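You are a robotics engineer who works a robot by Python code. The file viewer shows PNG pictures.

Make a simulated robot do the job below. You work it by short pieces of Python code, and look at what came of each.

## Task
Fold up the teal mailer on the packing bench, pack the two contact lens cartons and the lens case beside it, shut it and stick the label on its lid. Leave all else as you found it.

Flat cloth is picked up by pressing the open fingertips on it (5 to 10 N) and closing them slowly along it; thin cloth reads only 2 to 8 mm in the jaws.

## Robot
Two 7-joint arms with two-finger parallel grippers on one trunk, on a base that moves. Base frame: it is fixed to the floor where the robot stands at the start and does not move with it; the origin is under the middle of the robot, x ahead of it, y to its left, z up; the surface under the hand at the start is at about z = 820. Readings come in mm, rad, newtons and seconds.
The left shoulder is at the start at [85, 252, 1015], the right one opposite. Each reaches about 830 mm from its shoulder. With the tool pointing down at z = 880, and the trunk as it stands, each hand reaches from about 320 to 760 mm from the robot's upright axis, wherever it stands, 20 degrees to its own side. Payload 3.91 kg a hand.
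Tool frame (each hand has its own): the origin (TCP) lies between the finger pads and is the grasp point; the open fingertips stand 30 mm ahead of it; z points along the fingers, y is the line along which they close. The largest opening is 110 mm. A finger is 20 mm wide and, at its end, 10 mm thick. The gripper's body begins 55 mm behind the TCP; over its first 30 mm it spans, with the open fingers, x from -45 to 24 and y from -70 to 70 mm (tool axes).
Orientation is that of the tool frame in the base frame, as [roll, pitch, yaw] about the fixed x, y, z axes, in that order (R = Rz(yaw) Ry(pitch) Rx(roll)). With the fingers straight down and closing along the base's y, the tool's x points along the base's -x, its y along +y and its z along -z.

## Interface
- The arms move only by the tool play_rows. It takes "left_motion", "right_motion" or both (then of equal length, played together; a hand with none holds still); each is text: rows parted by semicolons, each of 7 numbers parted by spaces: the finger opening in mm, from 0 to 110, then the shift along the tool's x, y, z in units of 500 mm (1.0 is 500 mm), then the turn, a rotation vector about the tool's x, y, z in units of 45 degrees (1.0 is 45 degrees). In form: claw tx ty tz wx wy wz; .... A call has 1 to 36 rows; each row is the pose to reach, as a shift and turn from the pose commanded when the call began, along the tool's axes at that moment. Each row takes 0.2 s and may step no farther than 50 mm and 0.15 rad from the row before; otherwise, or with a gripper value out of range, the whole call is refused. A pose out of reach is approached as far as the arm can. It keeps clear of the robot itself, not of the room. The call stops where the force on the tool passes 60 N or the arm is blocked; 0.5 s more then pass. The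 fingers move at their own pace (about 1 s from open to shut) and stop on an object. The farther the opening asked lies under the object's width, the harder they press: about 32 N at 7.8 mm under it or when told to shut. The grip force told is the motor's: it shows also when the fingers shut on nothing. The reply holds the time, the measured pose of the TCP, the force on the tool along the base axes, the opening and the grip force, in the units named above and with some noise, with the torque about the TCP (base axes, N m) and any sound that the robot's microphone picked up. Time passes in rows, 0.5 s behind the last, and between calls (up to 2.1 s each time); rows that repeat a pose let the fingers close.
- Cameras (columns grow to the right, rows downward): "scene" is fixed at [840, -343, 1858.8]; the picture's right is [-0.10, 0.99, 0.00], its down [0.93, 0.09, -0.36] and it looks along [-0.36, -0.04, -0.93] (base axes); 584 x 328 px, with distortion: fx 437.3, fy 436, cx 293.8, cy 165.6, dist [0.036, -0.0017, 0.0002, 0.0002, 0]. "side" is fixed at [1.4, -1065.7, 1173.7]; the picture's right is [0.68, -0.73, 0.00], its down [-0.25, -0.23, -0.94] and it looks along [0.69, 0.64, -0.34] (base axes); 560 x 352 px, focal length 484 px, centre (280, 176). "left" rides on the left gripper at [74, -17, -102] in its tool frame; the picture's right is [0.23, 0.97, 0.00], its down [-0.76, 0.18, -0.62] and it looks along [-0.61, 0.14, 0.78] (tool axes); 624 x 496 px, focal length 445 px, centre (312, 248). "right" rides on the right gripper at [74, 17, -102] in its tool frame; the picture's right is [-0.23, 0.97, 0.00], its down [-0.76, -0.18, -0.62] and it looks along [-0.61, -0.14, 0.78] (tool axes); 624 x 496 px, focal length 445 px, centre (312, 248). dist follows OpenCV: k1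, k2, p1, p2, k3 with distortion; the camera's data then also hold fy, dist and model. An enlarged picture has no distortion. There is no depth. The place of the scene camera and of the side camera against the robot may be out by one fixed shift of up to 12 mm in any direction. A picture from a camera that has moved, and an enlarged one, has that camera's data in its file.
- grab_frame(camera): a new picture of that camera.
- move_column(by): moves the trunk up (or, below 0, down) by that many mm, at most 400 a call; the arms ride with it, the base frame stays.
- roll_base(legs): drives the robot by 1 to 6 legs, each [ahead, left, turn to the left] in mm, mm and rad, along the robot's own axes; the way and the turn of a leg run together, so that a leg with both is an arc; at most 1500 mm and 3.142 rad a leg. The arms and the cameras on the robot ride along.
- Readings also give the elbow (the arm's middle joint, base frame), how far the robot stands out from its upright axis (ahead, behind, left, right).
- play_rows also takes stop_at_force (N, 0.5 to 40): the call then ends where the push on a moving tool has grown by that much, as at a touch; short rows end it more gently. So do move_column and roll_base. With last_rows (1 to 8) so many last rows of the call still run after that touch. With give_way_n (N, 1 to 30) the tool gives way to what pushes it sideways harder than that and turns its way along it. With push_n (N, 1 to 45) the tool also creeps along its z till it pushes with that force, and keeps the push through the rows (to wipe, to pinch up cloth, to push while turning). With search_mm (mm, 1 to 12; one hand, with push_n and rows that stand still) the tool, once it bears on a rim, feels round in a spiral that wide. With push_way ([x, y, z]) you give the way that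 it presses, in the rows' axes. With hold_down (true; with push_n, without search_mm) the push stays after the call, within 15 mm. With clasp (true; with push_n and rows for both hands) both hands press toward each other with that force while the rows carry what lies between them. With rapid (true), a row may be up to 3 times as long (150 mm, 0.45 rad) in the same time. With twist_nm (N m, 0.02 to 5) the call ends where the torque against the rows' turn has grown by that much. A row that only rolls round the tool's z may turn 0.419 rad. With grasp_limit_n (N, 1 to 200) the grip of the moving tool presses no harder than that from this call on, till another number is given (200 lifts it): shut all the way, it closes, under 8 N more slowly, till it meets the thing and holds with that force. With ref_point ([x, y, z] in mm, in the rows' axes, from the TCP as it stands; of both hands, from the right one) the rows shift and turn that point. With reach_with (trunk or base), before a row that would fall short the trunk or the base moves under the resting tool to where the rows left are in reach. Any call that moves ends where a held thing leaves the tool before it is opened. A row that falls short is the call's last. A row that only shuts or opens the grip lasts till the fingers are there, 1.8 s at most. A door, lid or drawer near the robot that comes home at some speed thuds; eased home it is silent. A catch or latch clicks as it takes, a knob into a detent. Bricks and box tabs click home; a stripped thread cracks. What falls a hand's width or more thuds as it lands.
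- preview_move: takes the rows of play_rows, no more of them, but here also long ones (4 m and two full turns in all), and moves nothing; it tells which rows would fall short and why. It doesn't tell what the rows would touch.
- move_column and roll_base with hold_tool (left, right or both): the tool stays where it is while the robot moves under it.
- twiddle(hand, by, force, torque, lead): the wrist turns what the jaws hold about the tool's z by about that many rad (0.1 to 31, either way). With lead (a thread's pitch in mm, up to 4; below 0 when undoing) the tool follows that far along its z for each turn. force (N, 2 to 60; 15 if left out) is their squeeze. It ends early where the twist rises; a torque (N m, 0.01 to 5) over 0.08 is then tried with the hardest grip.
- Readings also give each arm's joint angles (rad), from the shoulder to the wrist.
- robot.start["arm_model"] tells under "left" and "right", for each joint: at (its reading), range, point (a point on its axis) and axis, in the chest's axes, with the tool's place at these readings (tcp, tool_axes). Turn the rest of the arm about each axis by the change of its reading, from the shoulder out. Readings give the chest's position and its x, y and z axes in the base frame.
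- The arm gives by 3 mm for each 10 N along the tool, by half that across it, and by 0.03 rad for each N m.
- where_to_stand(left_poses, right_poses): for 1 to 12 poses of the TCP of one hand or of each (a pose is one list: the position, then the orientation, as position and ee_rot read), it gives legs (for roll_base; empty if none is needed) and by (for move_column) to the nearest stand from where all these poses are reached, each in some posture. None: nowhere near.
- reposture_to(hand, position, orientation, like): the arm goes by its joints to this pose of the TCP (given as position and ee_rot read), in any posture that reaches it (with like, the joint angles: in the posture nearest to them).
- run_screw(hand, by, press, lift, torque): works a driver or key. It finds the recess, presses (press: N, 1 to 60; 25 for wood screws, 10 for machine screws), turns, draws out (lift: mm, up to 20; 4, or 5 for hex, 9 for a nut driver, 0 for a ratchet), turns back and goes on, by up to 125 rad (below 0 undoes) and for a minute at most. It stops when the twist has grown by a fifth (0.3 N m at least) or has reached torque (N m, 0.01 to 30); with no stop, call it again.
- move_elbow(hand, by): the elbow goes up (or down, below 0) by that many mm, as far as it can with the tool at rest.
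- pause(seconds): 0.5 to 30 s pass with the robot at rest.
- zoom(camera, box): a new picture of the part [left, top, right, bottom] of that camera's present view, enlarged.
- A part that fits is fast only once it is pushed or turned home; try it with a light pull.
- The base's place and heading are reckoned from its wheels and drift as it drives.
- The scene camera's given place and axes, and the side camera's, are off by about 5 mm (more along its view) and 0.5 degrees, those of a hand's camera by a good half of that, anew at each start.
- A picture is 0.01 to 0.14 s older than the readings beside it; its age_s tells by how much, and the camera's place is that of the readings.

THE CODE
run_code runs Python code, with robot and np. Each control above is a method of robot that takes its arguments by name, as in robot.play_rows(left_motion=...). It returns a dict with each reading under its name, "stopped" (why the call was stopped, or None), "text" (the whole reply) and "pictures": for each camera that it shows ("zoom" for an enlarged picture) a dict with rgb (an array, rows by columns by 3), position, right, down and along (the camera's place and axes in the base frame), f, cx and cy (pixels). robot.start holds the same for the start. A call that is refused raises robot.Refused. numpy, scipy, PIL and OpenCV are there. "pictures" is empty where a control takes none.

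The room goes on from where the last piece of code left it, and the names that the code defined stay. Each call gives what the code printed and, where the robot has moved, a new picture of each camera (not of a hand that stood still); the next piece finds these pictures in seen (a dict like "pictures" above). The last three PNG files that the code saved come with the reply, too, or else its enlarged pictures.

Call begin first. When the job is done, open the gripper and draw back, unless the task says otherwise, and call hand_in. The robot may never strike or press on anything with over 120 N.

Request:
begin()

```text
The code runs in /workdir/runs/start0.
time: 0.0
left_position: [457.7, -33.0, 1025.6]
left_ee_rot: [3.141, 0.001, -3.141]
left_force: [-0.2, 0.1, -0.4]
left_ft_torque: [0.0, 0.01, -0.05]
left_opening: 110.3
left_finger_force: 0.0
left_joint angles: [2.379, 0.063, -1.199, 1.494, -1.388, 1.963, -1.635]
left_elbow: [412.3, 243.6, 1091.1]
right_position: [356.4, -481.5, 1060.2]
right_ee_rot: [3.141, -0.002, 3.14]
right_force: [0.5, -0.1, -0.4]
right_ft_torque: [0.01, -0.04, -0.02]
right_opening: 109.8
right_finger_force: 0.0
right_joint angles: [0.782, 1.824, 0.38, 1.88, 2.014, -1.997, 0.435]
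right_elbow: [93.0, -566.8, 1112.7]
trunk travel left (down, up): [-275.0, 239.0]
robot x, y, heading: [2.9, 1.2, 0.001]
stands out: [509.0, 319.0, 319.0, 643.0]
chest position: [68.2, -0.0, 1026.9]
chest axes: [[0.82, 0.0, -0.5723], [0.0, 1.0, 0.0], [0.5723, 0.0, 0.82]]
at 0 s; pictures: scene, right, left, side
```

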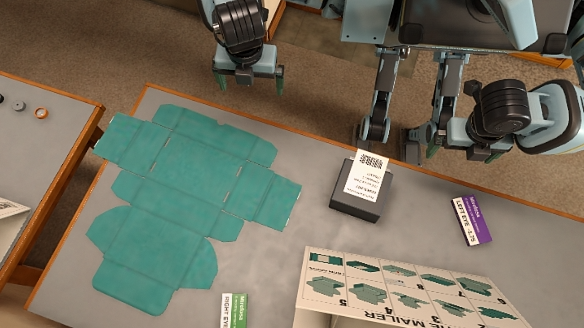

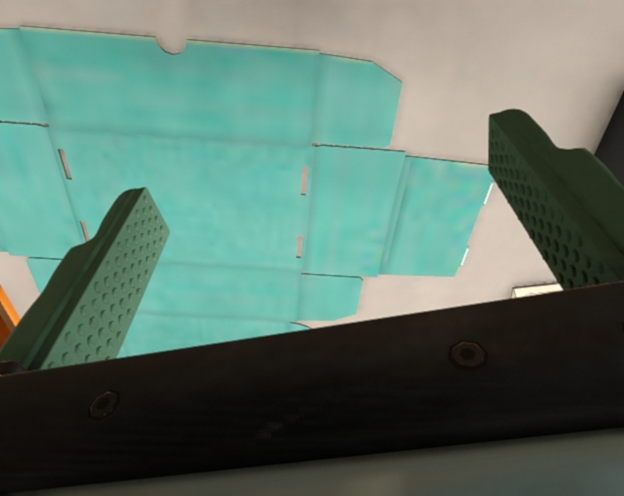

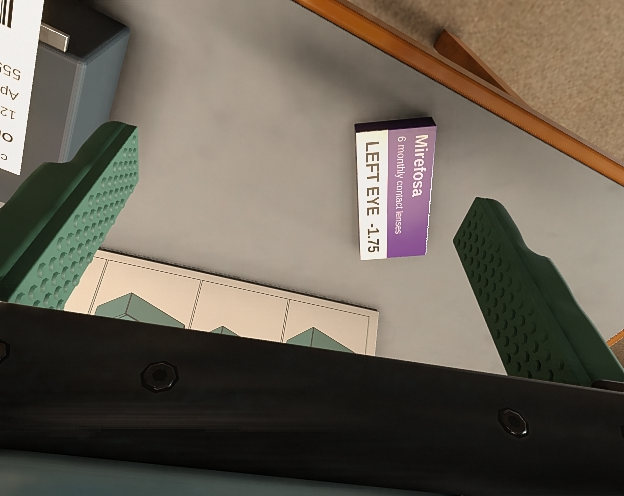

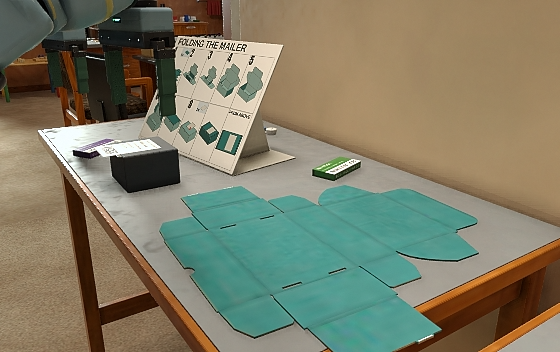

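```python
from PIL import Image
print(robot.start.keys())
print(robot.start['text'] if 'text' in robot.start else '')
r=robot.zoom(camera="side", box=[130,20,300,190]); Image.fromarray(r['pictures']['zoom']['rgb']).save('a.png'); print(r['pictures']['zoom']['rgb'].shape)
r=robot.zoom(camera="scene", box=[280,228,560,328]); Image.fromarray(r['pictures']['zoom']['rgb']).rotate(180).save('b.png')
r=robot.zoom(camera="scene", box=[70,90,330,328]); Image.fromarray(r['pictures']['zoom']['rgb']).save('c.png')
print(robot.start['arm_model'])
```

```text
dict_keys(['stopped', 'text', 'time', 'left_position', 'left_ee_rot', 'left_force', 'left_ft_torque', 'left_opening', 'left_finger_force', 'left_joint angles', 'left_elbow', 'right_position', 'right_ee_rot', 'right_force', 'right_ft_torque', 'right_opening', 'right_finger_force', 'right_joint angles', 'right_elbow', 'trunk travel left (down, up)', 'robot x, y, heading', 'stands out', 'chest position', 'chest axes', 'pictures', 'arm_model'])
time: 0.0
left_position: [457.7, -33.0, 1025.6]
left_ee_rot: [3.141, 0.001, -3.141]
left_force: [-0.2, 0.1, -0.4]
left_ft_torque: [0.0, 0.01, -0.05]
left_opening: 110.3
left_finger_force: 0.0
left_joint angles: [2.379, 0.063, -1.199, 1.494, -1.388, 1.963, -1.635]
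left_elbow: [412.3, 243.6, 1091.1]
right_position: [356.4, -481.5, 1060.2]
right_ee_rot: [3.141, -0.002, 3.14]
right_force: [0.5, -0.1, -0.4]
right_ft_torque: [0.01, -0.04, -0.02]
right_opening: 109.8
right_finger_force: 0.0
right_joint angles: [0.782, 1.824, 0.38, 1.88, 2.014, -1.997, 0.435]
right_elbow: [93.0, -566.8, 1112.7]
trunk travel left (down, up): [-275.0, 239.0]
robot x, y, heading: [2.9, 1.2, 0.001]
stands out: [509.0, 319.0, 319.0, 643.0]
chest position: [68.2, -0.0, 1026.9]
chest axes: [[0.82, 0.0, -0.5723], [0.0, 1.0, 0.0], [0.5723, 0.0, 0.82]]
(352, 560, 3)
{'left': {'at': [2.37888, 0.0637, -1.19852, 1.4947, -1.38719, 1.96315, -1.63572], 'range': [[-1.15192, 2.96706], [-0.40143, 2.56563], [-2.56563, 2.56563], [0.03491, 2.51327], [-2.86234, 2.86234], [-2.00713, 2.00713], [-3.00197, 3.00197]], 'point': [[20.0, 182.0, 0.0], [20.0, 252.0, 0.0], [88.8, 258.4, 72.0], [242.8, 245.3, 249.0], [247.3, 158.7, 304.1], [212.0, -33.9, 376.8], [243.5, -33.9, 331.7]], 'axis': [[0.0, -1.0, 0.0], [-0.723, 0.0, 0.6908], [-0.6894, -0.0637, -0.7215], [0.6895, -0.3631, -0.6268], [0.169, 0.9221, -0.3482], [0.8183, 0.0656, 0.571], [-0.5722, -0.0001, 0.8201]], 'slides': [False, False, False, False, False, False, False], 'tcp': [320.7, -33.9, 221.0], 'tool_axes': [[-0.8201, -0.0007, -0.5722], [-0.0006, 1.0, -0.0003], [0.5722, 0.0001, -0.8201]]}, 'right': {'at': [0.78103, 1.82404, 0.38013, 1.87955, 2.01446, -1.99683, 0.43511], 'range': [[-1.15192, 2.96706], [-0.40143, 2.56563], [-2.56563, 2.56563], [0.03491, 2.51327], [-2.86234, 2.86234], [-2.00713, 2.00713], [-3.00197, 3.00197]], 'point': [[20.0, -182.0, 0.0], [20.0, -252.0, 0.0], [2.4, -348.7, 17.8], [-26.5, -571.4, 86.5], [15.5, -560.6, 179.7], [107.6, -480.6, 349.2], [139.1, -480.7, 304.2]], 'axis': [[0.0, -1.0, 0.0], [-0.7101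, 0.0, -0.7041], [-0.1764, -0.9681, 0.1779], [-0.8964, 0.2327, 0.3772], [0.441, 0.3827, 0.8118], [0.3446, -0.9074, 0.2406], [0.5724, 0.0, -0.82]], 'slides': [False, False, False, False, False, False, False], 'tcp': [216.4, -480.7, 193.5], 'tool_axes': [[-0.82, 0.0013, -0.5724], [0.0011, 1.0, 0.0007], [0.5724, 0.0, -0.82]]}}
at 0 s; pictures: a.png, b.png, c.png
```

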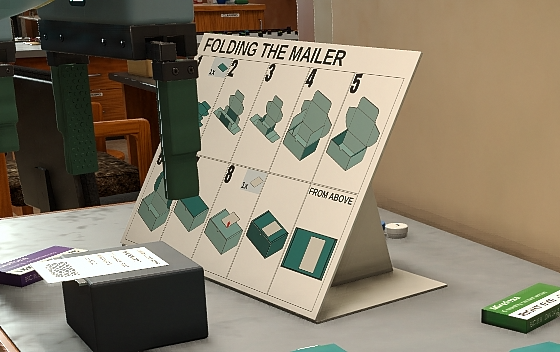

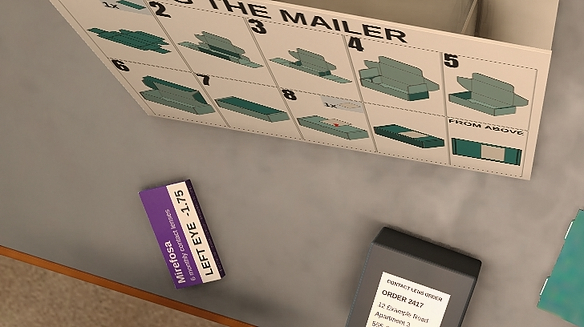

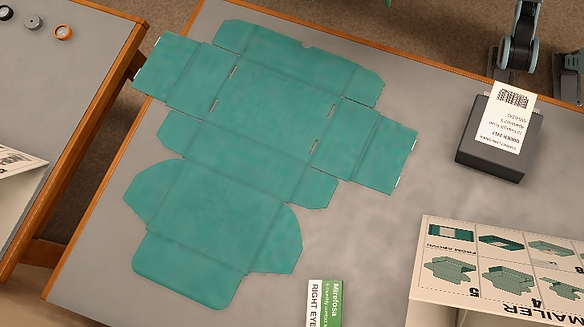

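```python
def Z(cam,box,name,rot=0,scale=2):
    r=robot.zoom(camera=cam, box=box); p=r['pictures']['zoom']
    im=Image.fromarray(p['rgb'])
    if rot: im=im.rotate(rot,expand=True)
    im=im.resize((int(im.width*scale),int(im.height*scale)),Image.LANCZOS); im.save(name); return p
p=Z("side",[170,45,280,114],'a.png')
p=Z("side",[140,95,260,170],'b.png')
p=Z("scene",[380,255,520,328],'c.png',180)
print({k:v for k,v in p.items() if k!='rgb'})
print({k:v for k,v in robot.start['pictures']['scene'].items() if k!='rgb'})
```

```text
{'position': array([ 840. , -343. , 1858.8]), 'right': array([-0.1009,  0.9949,  0.    ]), 'down': array([ 0.9274,  0.0941, -0.362 ]), 'along': array([-0.3602, -0.0365, -0.9322]), 'f': 1849.2, 'cx': -362.1, 'cy': -366.1, 'age_s': 0.086}
{'position': array([ 840. , -343. , 1858.8]), 'right': array([-0.1009,  0.9949,  0.    ]), 'down': array([ 0.9274,  0.0941, -0.362 ]), 'along': array([-0.3602, -0.0365, -0.9322]), 'f': 437.3, 'cx': 293.8, 'cy': 165.6, 'fy': 436.0, 'dist': array([ 0.036 , -0.0017,  0.0002,  0.0002,  0.    ]), 'model': 'radial', 'age_s': 0.086}
at 0 s; pictures: a.png, b.png, c.png
```

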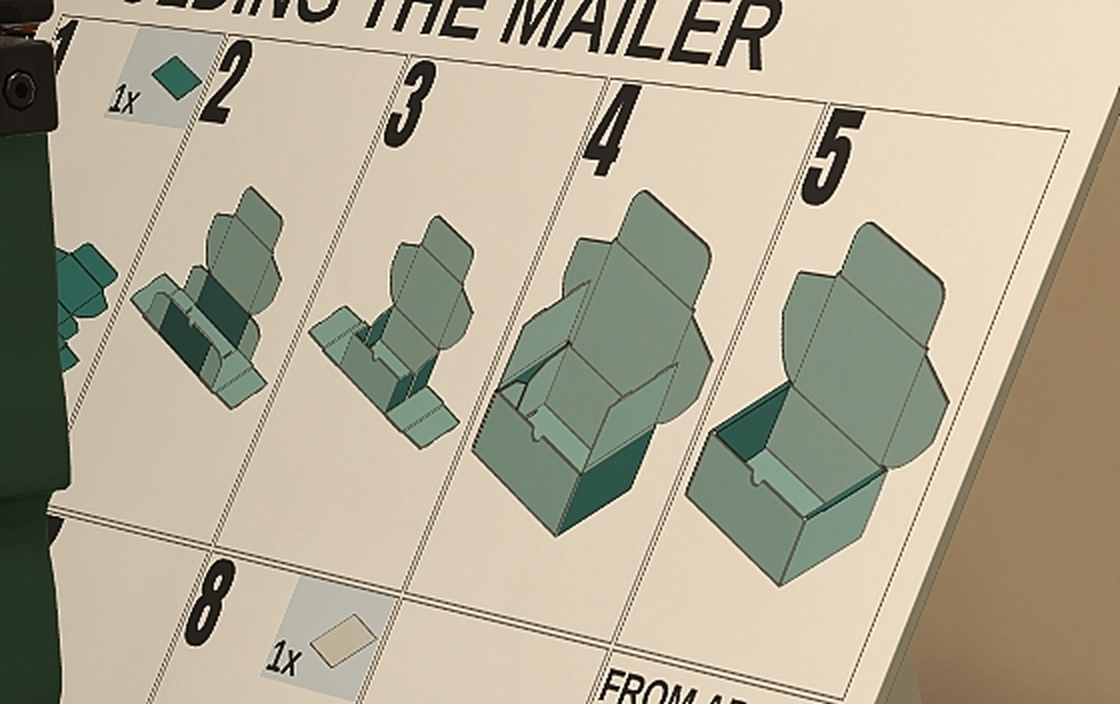

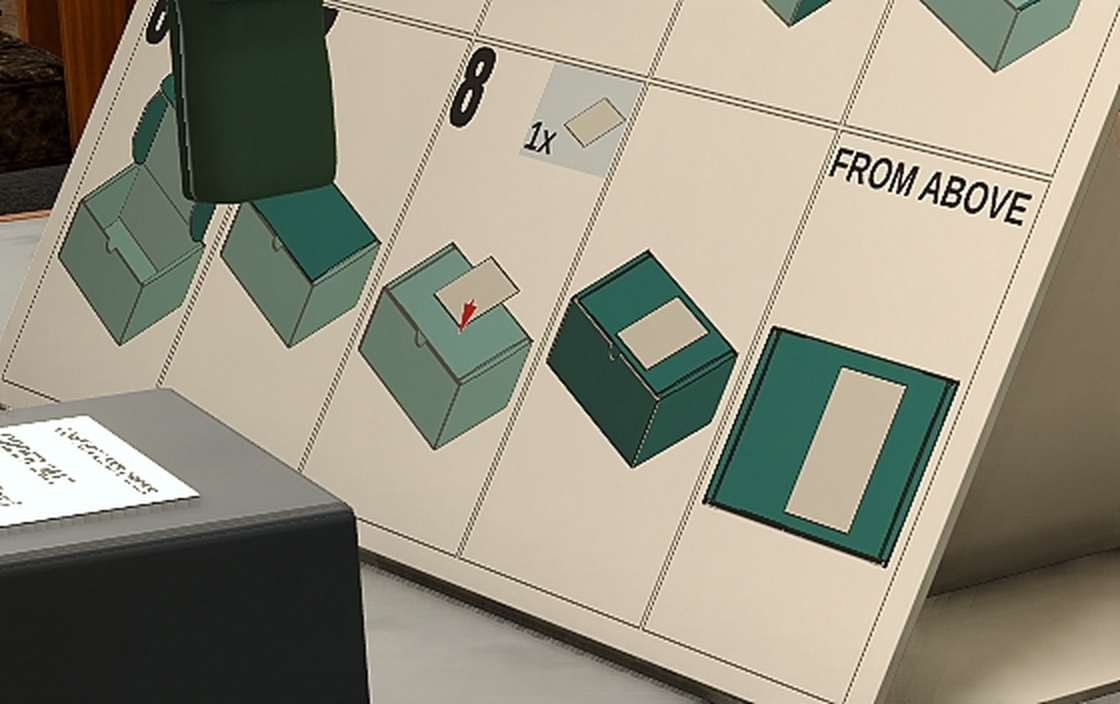

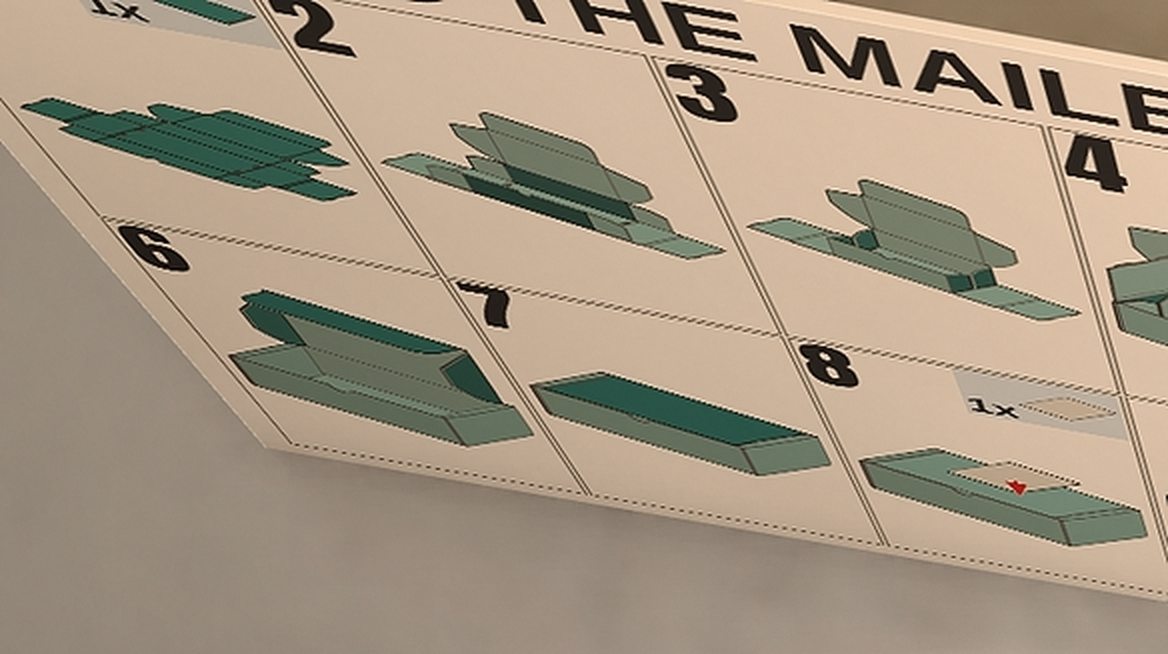

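```python
import cv2
from scipy.spatial.transform import Rotation as Rot
def proj(p,P):
    P=np.asarray(P,float); d=P-p['position']
    x=d@p['right']; y=d@p['down']; z=d@p['along']
    u=x/z; v=y/z
    if 'dist' in p and p['dist'] is not None:
        k1,k2,p1,p2,k3=p['dist']; r2=u*u+v*v; f=1+k1*r2+k2*r2*r2+k3*r2**3
        u,v=u*f+2*p1*u*v+p2*(r2+2*u*u), v*f+p1*(r2+2*v*v)+2*p2*u*v
    return np.stack([p['cx']+p['f']*u, p['cy']+p.get('fy',p['f'])*v],-1), z
def ray(p,u,v):
    x=(u-p['cx'])/p['f']; y=(v-p['cy'])/p.get('fy',p['f'])
    if 'dist' in p and p['dist'] is not None:
        q=cv2.undistortPoints(np.array([[[x,y]]],float),np.eye(3),np.array(p['dist'],float))[0,0]; x,y=q
    d=p['along']+x*p['right']+y*p['down']; return d/np.linalg.norm(d)
def hit(p,u,v,z=820):
    d=ray(p,u,v); t=(z-p['position'][2])/d[2]; return p['position']+t*d
def ortho(ps,O,ex,ey,xr,yr,z,s=2):
    # image: columns along ex, rows along -ey
    xs=np.arange(xr[0],xr[1],1/s); ys=np.arange(yr[1],yr[0],-1/s)
    X,Y=np.meshgrid(xs,ys)
    P=np.array([O[0],O[1],z])+X[...,None]*np.array([ex[0],ex[1],0])+Y[...,None]*np.array([ey[0],ey[1],0])
    out=np.zeros(X.shape+(3,),np.uint8)
    for p in ps:
        uv,zz=proj(p,P); h,w=p['rgb'].shape[:2]
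        m=(uv[...,0]>=1)&(uv[...,0]<w-2)&(uv[...,1]>=1)&(uv[...,1]<h-2)&(zz>0)
        im=cv2.remap(p['rgb'],(uv[...,0]-0.5).astype(np.float32),(uv[...,1]-0.5).astype(np.float32),cv2.INTER_CUBIC)
        out[m]=im[m]
    return out
def grid(im,xr,yr,s,step=50):
    im=im.copy()
    for x in range(int(np.ceil(xr[0]/step))*step,int(xr[1]),step):
        c=int((x-xr[0])*s); cv2.line(im,(c,0),(c,8),(255,255,0),1); cv2.putText(im,str(x),(c+2,20),0,0.4,(255,255,0),1)
        for y in range(int(np.ceil(yr[0]/step))*step,int(yr[1]),step):
            r=int((yr[1]-y)*s); cv2.drawMarker(im,(c,r),(255,0,0),cv2.MARKER_CROSS,6,1)
    for y in range(int(np.ceil(yr[0]/step))*step,int(yr[1]),step):
        r=int((yr[1]-y)*s); cv2.putText(im,str(y),(2,r),0,0.4,(255,255,0),1)
    return im
tiles=[]
for x0 in range(60,500,130):
    for y0 in range(70,320,72):
        y0=min(y0,328-82)
        tiles.append(robot.zoom(camera='scene',box=[x0,y0,min(x0+146,584),y0+82])['pictures']['zoom'])
xr=(-200,1050); yr=(250,1000)
im=ortho([robot.start['pictures']['scene']]+tiles,(0,0),(0,-1),(1,0),xr,yr,820,1.2)
Image.fromarray(grid(im,xr,yr,1.2)).save('a.png')
```

```text
at 0 s; pictures: a.png
```

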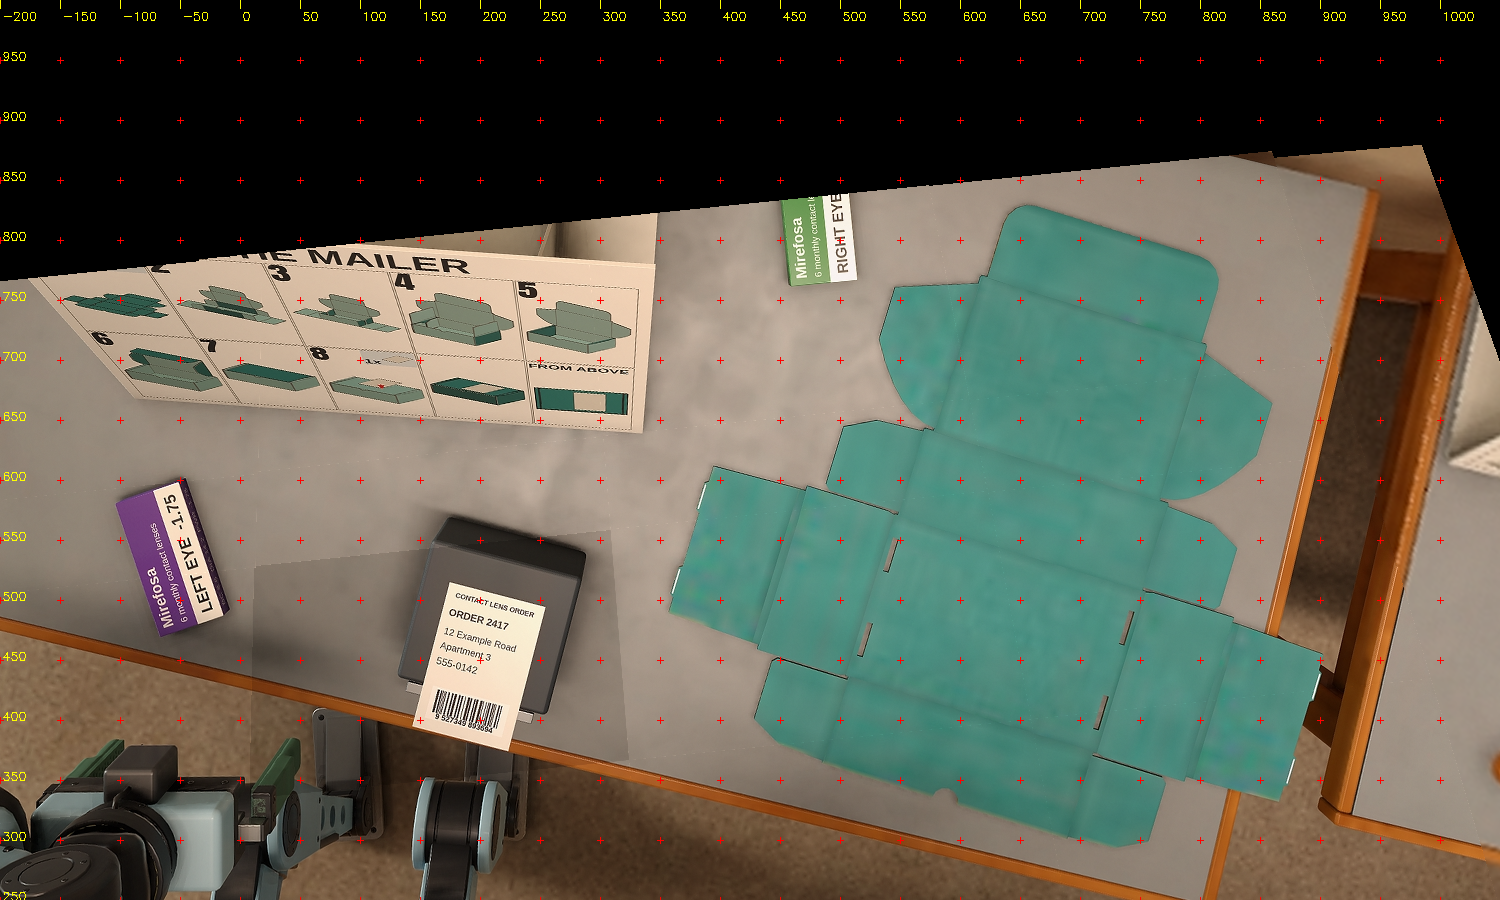

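```python
th=np.radians(17.2)
U=np.array([-np.sin(th),-np.cos(th),0]); V=np.array([np.cos(th),-np.sin(th),0]); O=np.array([472,-629,820.])
xr=(-300,300); yr=(-170,370)
im=ortho([robot.start['pictures']['scene']]+tiles,O,U,V,xr,yr,822,2.4)
g=im.astype(float); 
Image.fromarray(grid(im,xr,yr,2.4)).save('a.png')
lab=cv2.cvtColor(im,cv2.COLOR_RGB2GRAY).astype(np.float32)
hp=cv2.GaussianBlur(lab,(0,0),1.5)-cv2.GaussianBlur(lab,(0,0),12)
Image.fromarray(grid(np.repeat(np.clip(128+hp*14,0,255).astype(np.uint8)[...,None],3,2),xr,yr,2.4)).save('b.png')
```

```text
at 0 s; pictures: a.png, b.png
```

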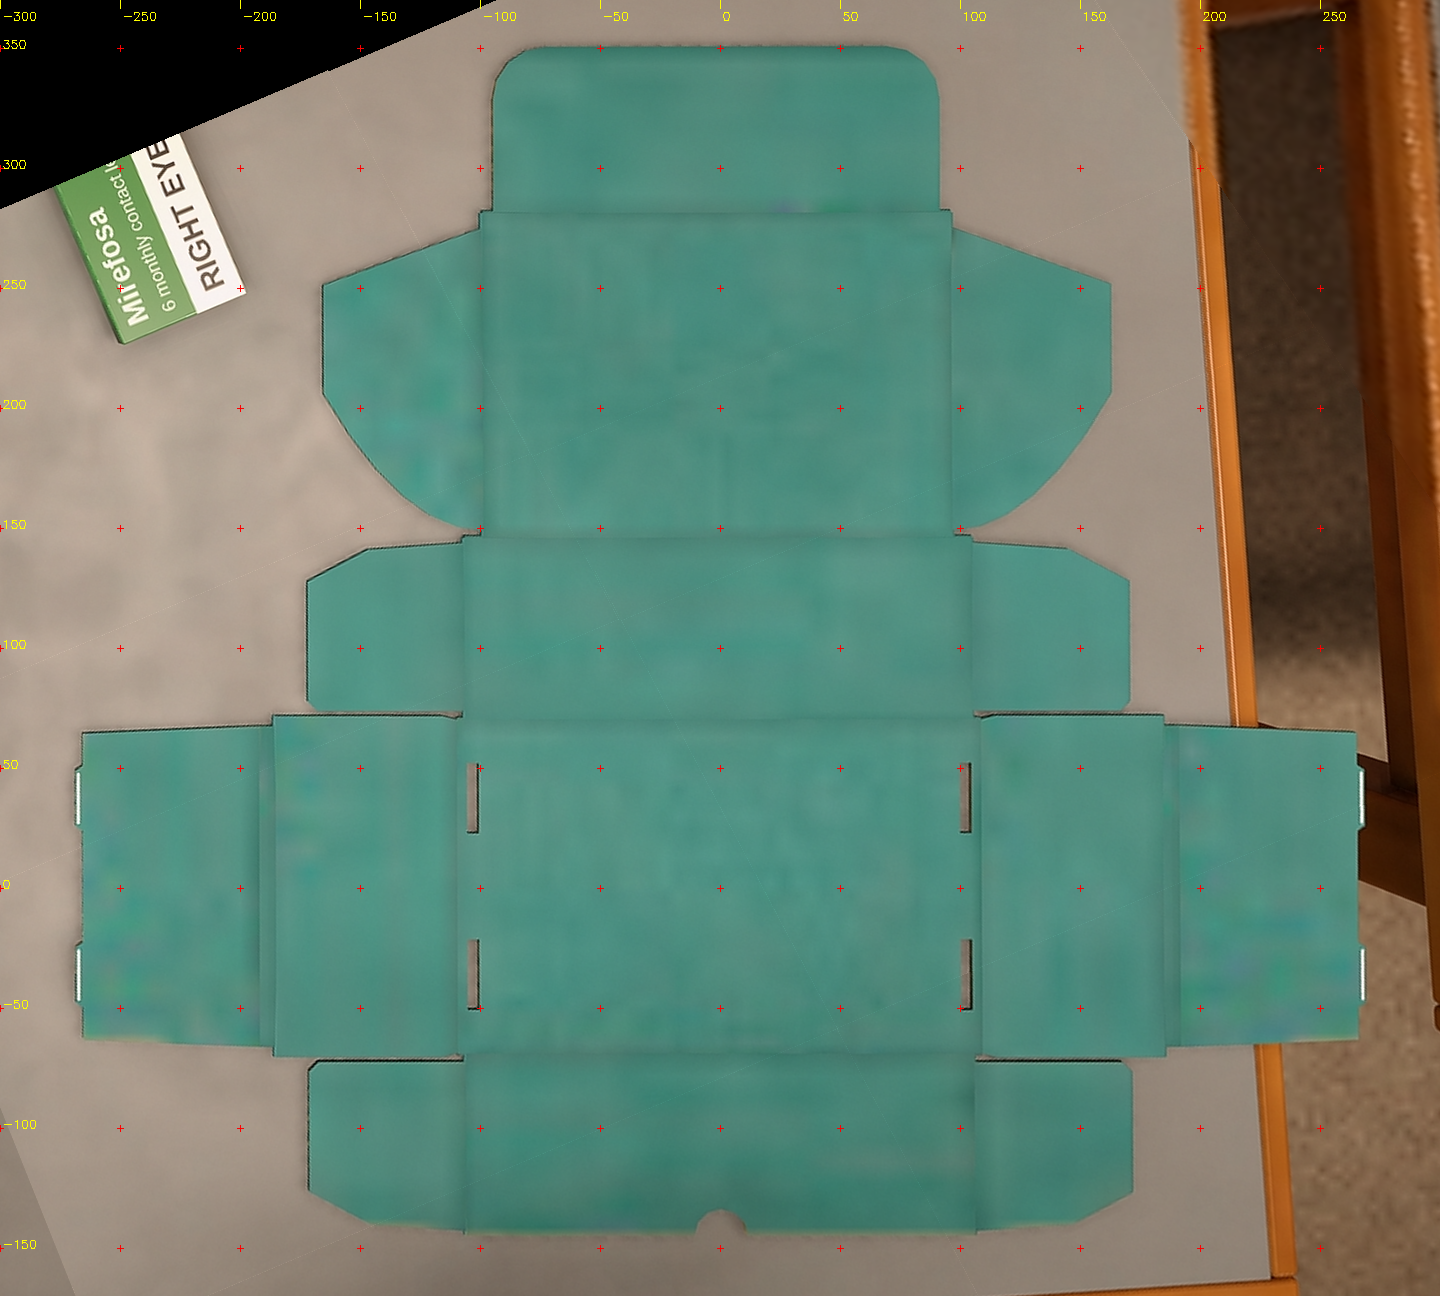

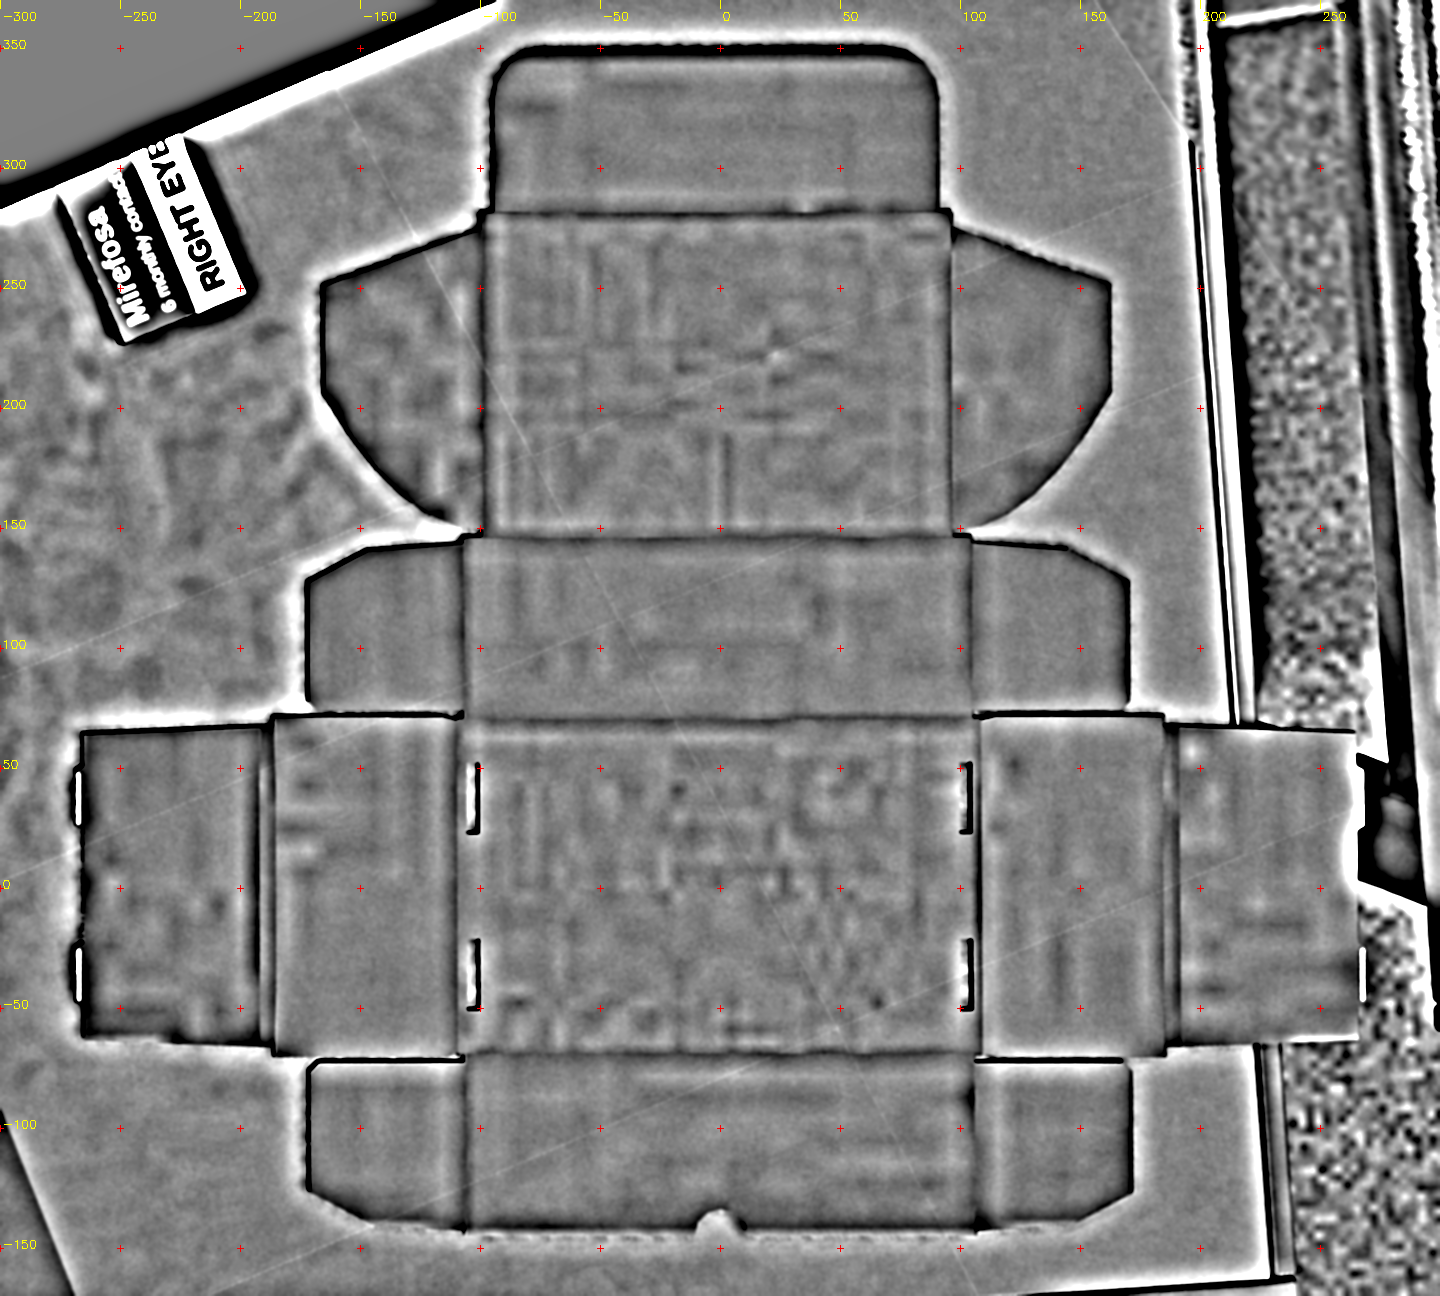

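```python
p1=Z("side",[145,210,305,345],'a.png',scale=2.2)
p2=Z("side",[300,170,490,300],'b.png',scale=2.2)
p3=Z("side",[165,170,325,260],'c.png',scale=2.2)
```

```text
at 0 s; pictures: a.png, b.png, c.png
```

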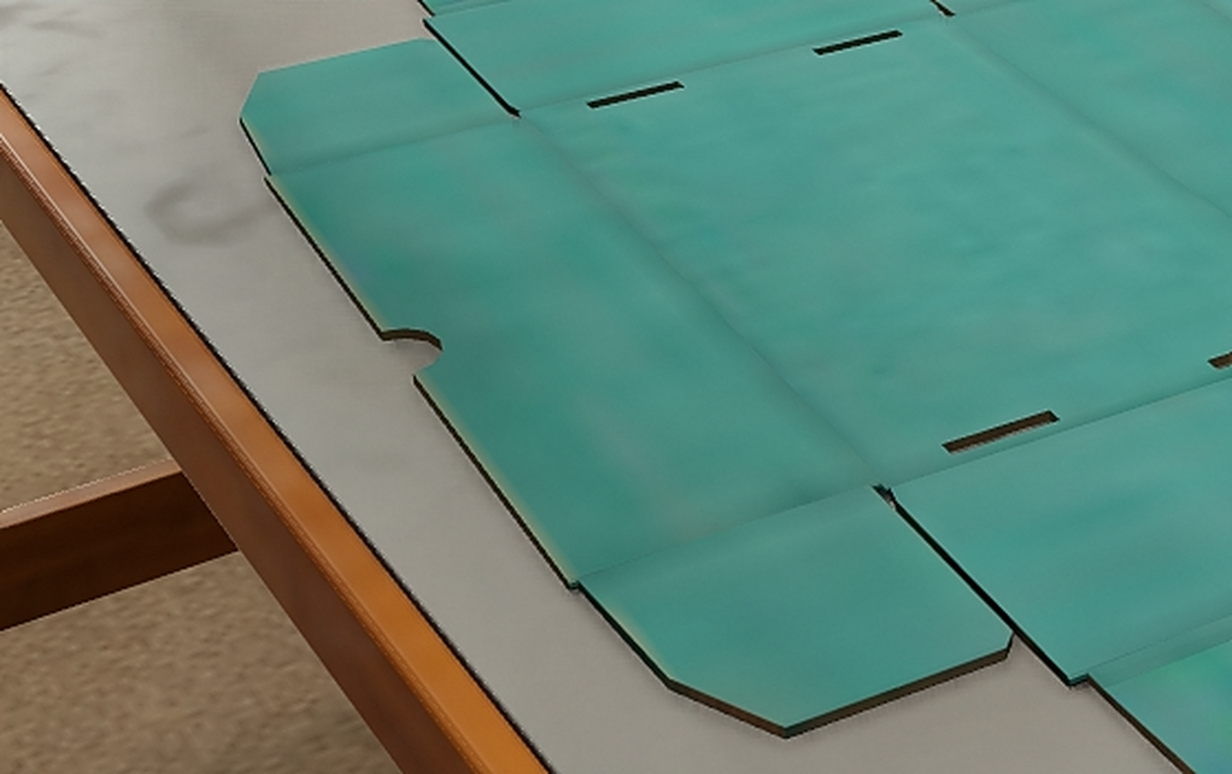

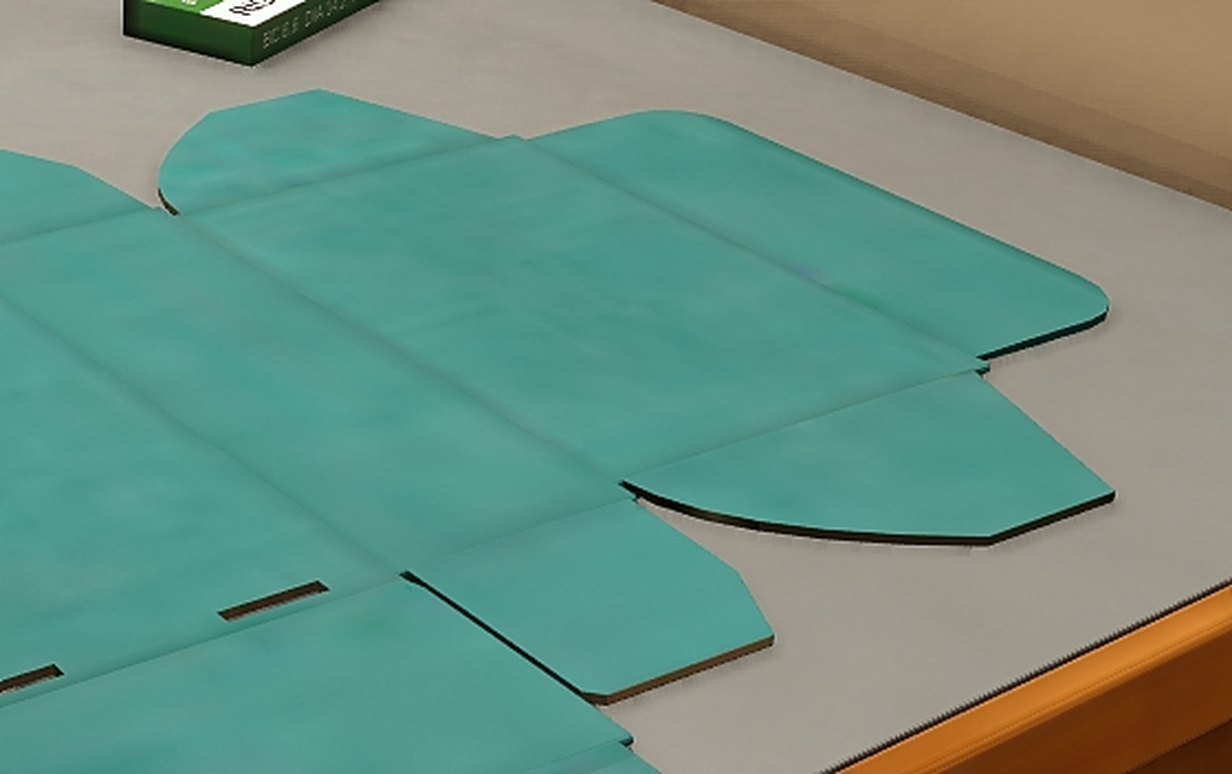

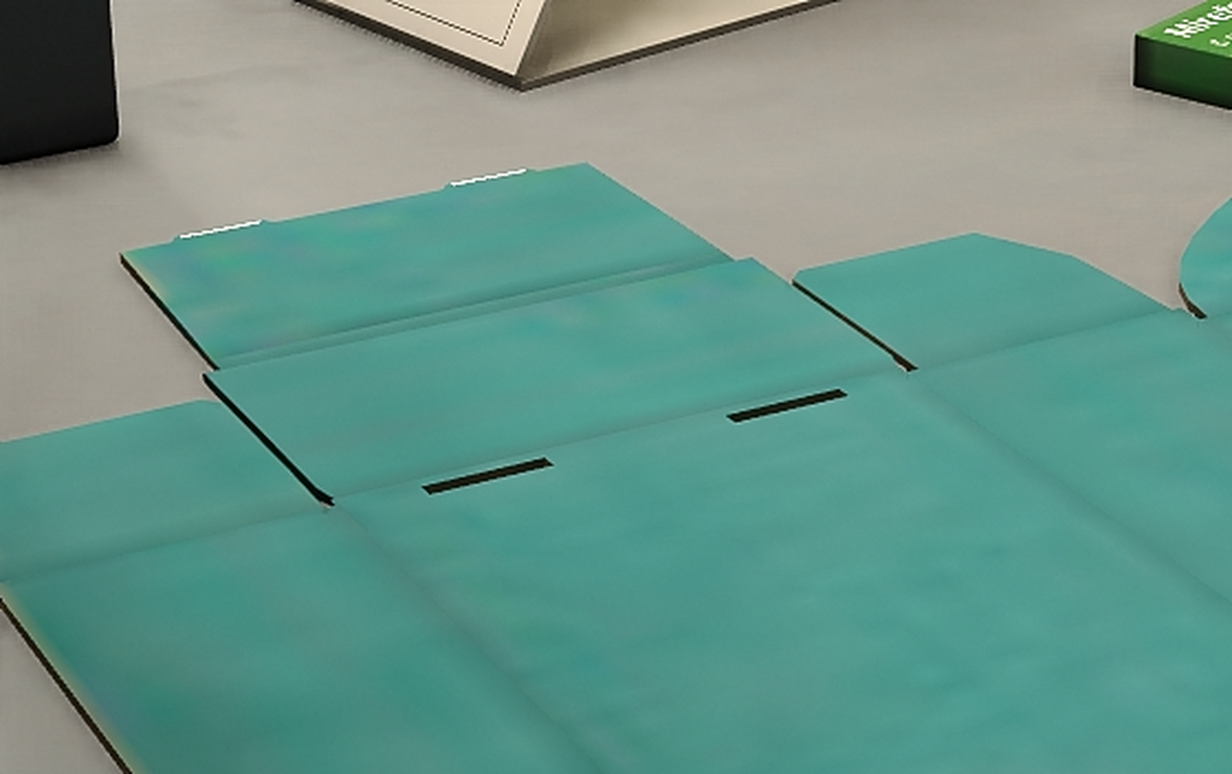

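```python
p1=Z("right",[90,170,200,270],'a.png',scale=1.5)
p2=Z("right",[470,90,620,210],'b.png',scale=1.5)
p3=Z("side",[30,20,200,130],'c.png',scale=2.2)
```

```text
at 0 s; pictures: a.png, b.png, c.png
```

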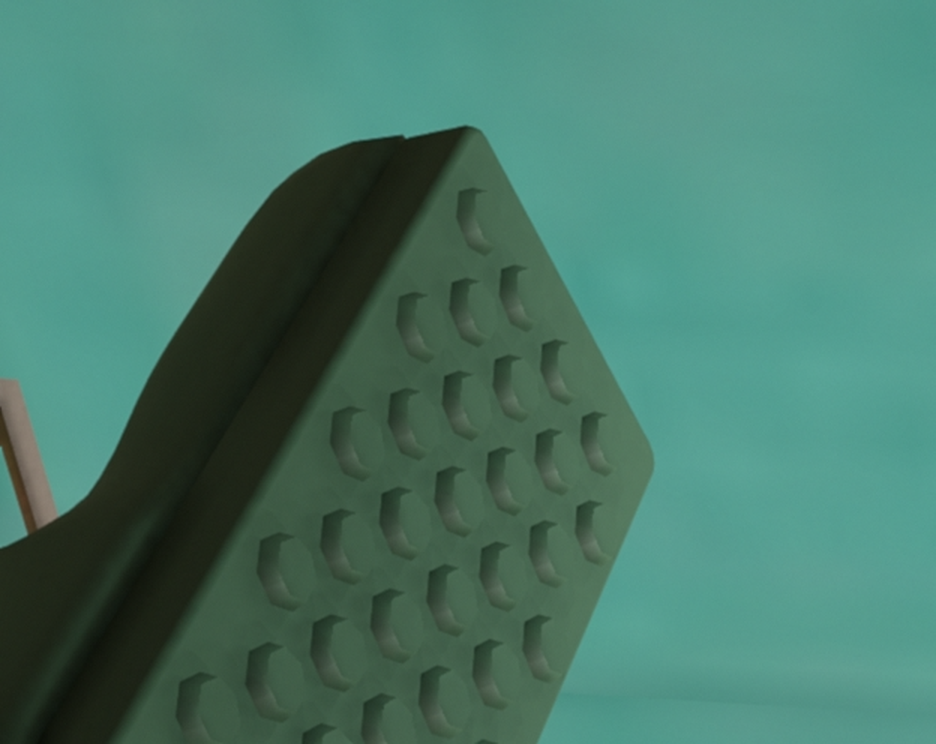

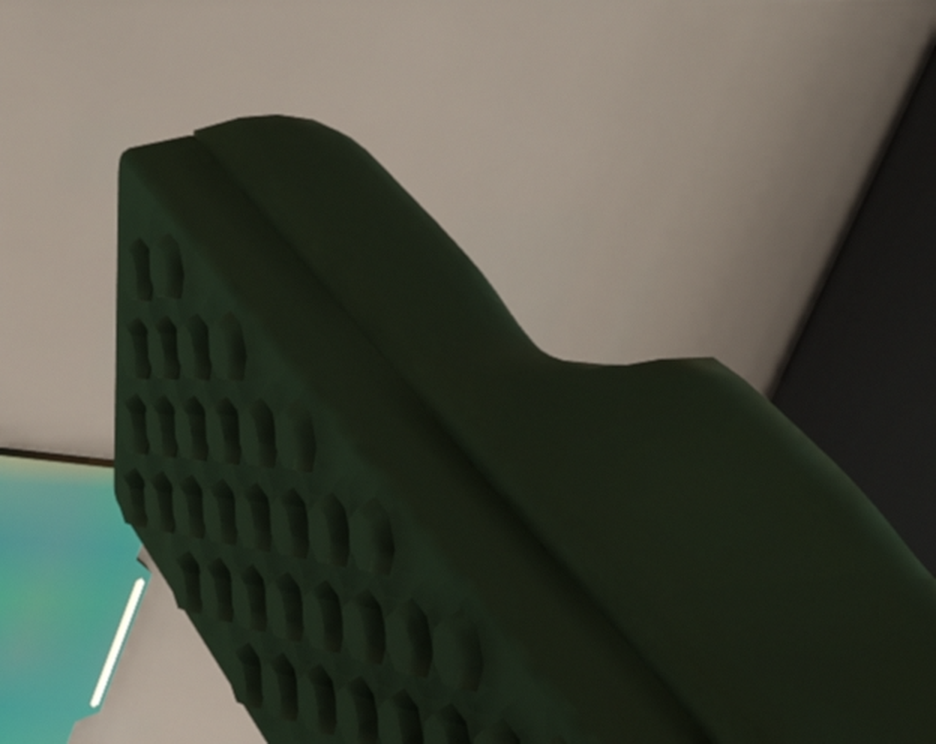

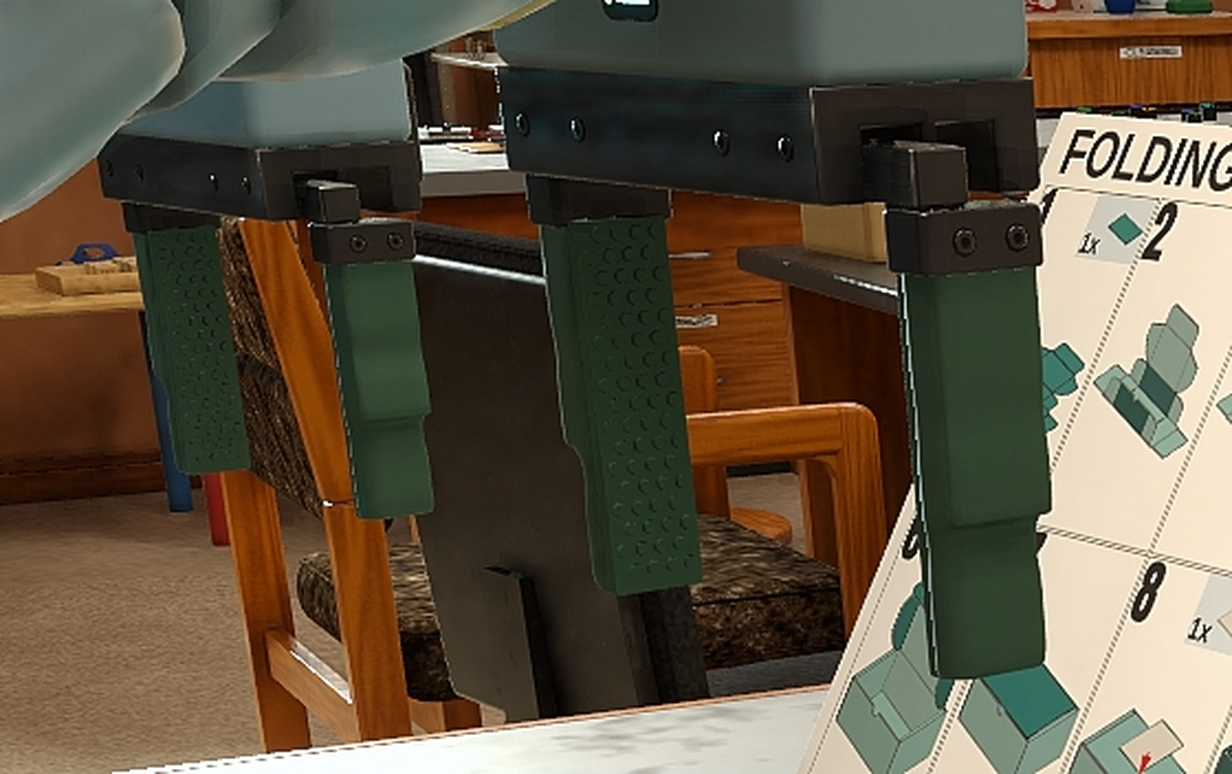

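```python
from scipy.spatial.transform import Slerp
last=dict(robot.start)
def meas(h,r=None):
    r=r or last
    return np.array(r[h+'_position'],float), Rot.from_euler('xyz',r[h+'_ee_rot']).as_matrix()
cmd={h:meas(h) for h in('left','right')}
grip={'left':110.,'right':110.}
def upd(r):
    global last
    last=dict(last); last.update({k:v for k,v in r.items()}); return r
def sync(hs=('left','right')):
    for h in hs: cmd[h]=meas(h)
def interp(a,b,n):
    rv=Rot.from_matrix(a[1].T@b[1]).as_rotvec()
    return [(a[0]+(b[0]-a[0])*t, a[1]@Rot.from_rotvec(rv*t).as_matrix()) for t in np.arange(1,n+1)/n]
def dist(a,b): return np.linalg.norm(a[0]-b[0]), Rot.from_matrix(a[1].T@b[1]).magnitude()
def rowtxt(base,poses,gs):
    out=[]
    for (p,R),g in zip(poses,gs):
        t=base[1].T@(p-base[0])/500; w=Rot.from_matrix(base[1].T@R).as_rotvec()/(np.pi/4)
        out.append('%.2f %.5f %.5f %.5f %.5f %.5f %.5f'%(g,*t,*w))
    return '; '.join(out)
def expand(ways,step,rstep):
    # ways: {hand:[(p,R[,g]),...]} equal length
    hs=list(ways); n=len(ways[hs[0]]); cur={h:cmd[h] for h in hs}; g={h:grip[h] for h in hs}
    P={h:[] for h in hs}; G={h:[] for h in hs}
    for i in range(n):
        k=1
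        for h in hs:
            w=ways[h][i]; d,a=dist(cur[h],w[:2]); k=max(k,int(np.ceil(d/step-1e-6)),int(np.ceil(a/rstep-1e-6)))
        for h in hs:
            w=ways[h][i]
            if len(w)>2: g[h]=w[2]
            P[h]+=interp(cur[h],(np.array(w[0],float),w[1]),k); G[h]+=[g[h]]*k; cur[h]=(np.array(w[0],float),w[1])
    return P,G
def extra(r):
    keys=('time','left_','right_','trunk travel','robot x','stands out','chest','at ')
    return [l for l in r['text'].split('\n') if l.strip() and not l.startswith(keys)]
def toW(p):
    d=np.asarray(p,float)-O; return np.array([d@U,d@V,d[2]])
def vW(f):
    f=np.asarray(f,float); return np.array([f@U,f@V,f[2]])
def W(u,v,h): return O+u*U+v*V+np.array([0,0,h])
def D(u,v,h): return u*U+v*V+np.array([0,0,h],float)
def tip(h):
    p,R=meas(h); return toW(p+30*R[:,2])
def st(hs=('left','right')):
    for h in hs:
        p,R=meas(h); d,a=dist(cmd[h],(p,R))
        print(h[0],'tip',tip(h).round(1),'F',vW(last[h+'_force']).round(1),'open',last[h+'_opening'],'gf',last[h+'_finger_force'],'err %.1f %.3f'%(d,a))
def go(left=None,right=None,step=30,rstep=0.12,quiet=False,**kw):
    ways={h:(w if isinstance(w,list) else [w]) for h,w in(('left',left),('right',right)) if w is not None}
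    P,G=expand(ways,step,rstep); hs=list(ways); n=len(P[hs[0]]); r=None
    for i in range(0,n,36):
        a={h+'_motion':rowtxt(cmd[h],P[h][i:i+36],G[h][i:i+36]) for h in hs}
        r=upd(robot.play_rows(**a,**kw))
        for h in hs: cmd[h]=P[h][min(i+35,n-1)]; grip[h]=G[h][min(i+35,n-1)]
        e=extra(r)
        if e: print('  >>',e)
        if r['stopped'] or kw.get('push_n') or kw.get('give_way_n'):
            if r['stopped']: print('STOPPED',r['stopped'])
            sync(hs)
            if r['stopped']: break
        elif any(dist(cmd[h],meas(h))[0]>12 or dist(cmd[h],meas(h))[1]>0.1 for h in hs):
            print('OFF TARGET'); st(hs); sync(hs); r['stopped']='off'; break
    if not quiet: st(hs)
    return r
def prev(left=None,right=None,step=45,rstep=0.14):
    ways={h:(w if isinstance(w,list) else [w]) for h,w in(('left',left),('right',right)) if w is not None}
    P,G=expand(ways,step,rstep); hs=list(ways); n=len(P[hs[0]])
    if n>36:
        idx=np.unique(np.round(np.linspace(0,n-1,36)).astype(int))
        P={h:[P[h][i] for i in idx] for h in hs}; G={h:[G[h][i] for i in idx] for h in hs}
    r=robot.preview_move(**{h+'_motion':rowtxt(cmd[h],P[h],G[h]) for h in hs}); print(len(P[hs[0]]),'rows:',r['text']); return r
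def ori(z,x):
    z=np.array(z,float); z/=np.linalg.norm(z); x=np.array(x,float); x=x-z*(x@z); x/=np.linalg.norm(x)
    return np.stack([x,np.cross(z,x),z],1)
R0=ori([0,0,-1],[-1,0,0])
prev(right=(np.array([380,-200,1060.]),R0),left=(np.array([380,200,1060.]),R0))
```

```text
7 rows: every row is in reach
at 0 s; pictures: scene, side
```

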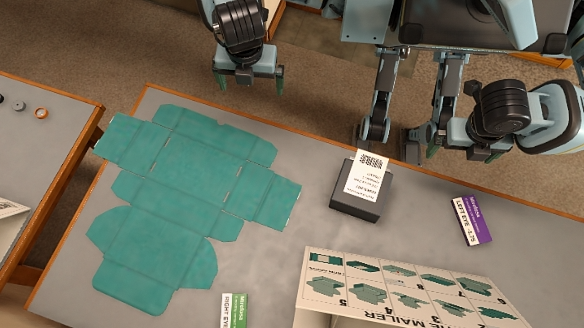

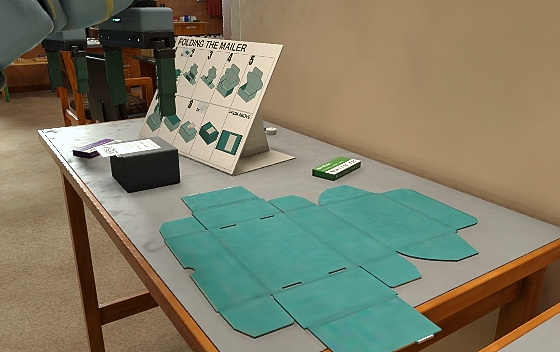

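```python
r=go(right=(np.array([380,-200,1060.]),R0),left=(np.array([380,200,1060.]),R0))
print(r['text'])
p=Z('scene',[100,0,460,160],'a.png',180,2.2)
sc=robot.start['pictures']['scene']
for uv in [(275,40),(285,5),(370,145),(415,160),(340,40),(310,10)]: print(uv,hit(sc,*uv,0).round(),hit(sc,*uv,800).round())
```

```text
>> ["left joints allow a turn about the tool's z of: [1.222, -4.887]", "right joints allow a turn about the tool's z of: [2.094, -4.363]"]
l tip [-762.1 -333.2  206.8] F [-0.3  0.3 -0.1] open 110.3 gf 0.0 err 4.1 0.002
r tip [-383.9 -215.6  211.7] F [ 0.5  0.4 -0.1] open 109.8 gf 0.0 err 2.4 0.004
time: 2.5
left_position: [379.0, 197.6, 1056.8]
left_ee_rot: [-3.141, 0.002, -3.141]
left_force: [0.4, 0.2, -0.1]
left_ft_torque: [0.01, 0.0, 0.0]
left_opening: 110.3
left_finger_force: 0.0
left_joint angles: [2.58, 0.806, -1.251, 2.072, -1.002, 1.937, -1.723]
left_elbow: [314.0, 472.5, 1122.1]
right_position: [379.5, -198.4, 1061.7]
right_ee_rot: [-3.139, 0.001, 3.139]
right_force: [0.2, -0.6, -0.1]
right_ft_torque: [-0.01, 0.02, -0.01]
right_opening: 109.8
right_finger_force: 0.0
right_joint angles: [0.204, 2.421, 0.969, 2.065, 2.405, -1.491, 1.038]
right_elbow: [205.5, -450.9, 1253.8]
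left joints allow a turn about the tool's z of: [1.222, -4.887]
right joints allow a turn about the tool's z of: [2.094, -4.363]
trunk travel left (down, up): [-275.0, 239.0]
robot x, y, heading: [2.9, 1.2, 0.001]
stands out: [430.0, 319.0, 544.0, 530.0]
chest position: [67.9, -0.0, 1027.3]
chest axes: [[0.8205, -0.0001, -0.5717], [0.0001, 1.0, 0.0], [0.5717, -0.0001, 0.8205]]
(275, 40) [-557. -581.    0.] [  44. -479.  800.]
(285, 5) [-783. -554.    0.] [ -85. -463.  800.]
(370, 145) [-16. -74.   0.] [ 352. -190.  800.]
(415, 160) [ 38. 132.   0.] [383. -72. 800.]
(340, 40) [-590. -250.    0.] [  26. -290.  800.]
(310, 10) [-764. -420.   -0.] [ -74. -387.  800.]
at 2 s; pictures: scene, right, left, side, a.png
```

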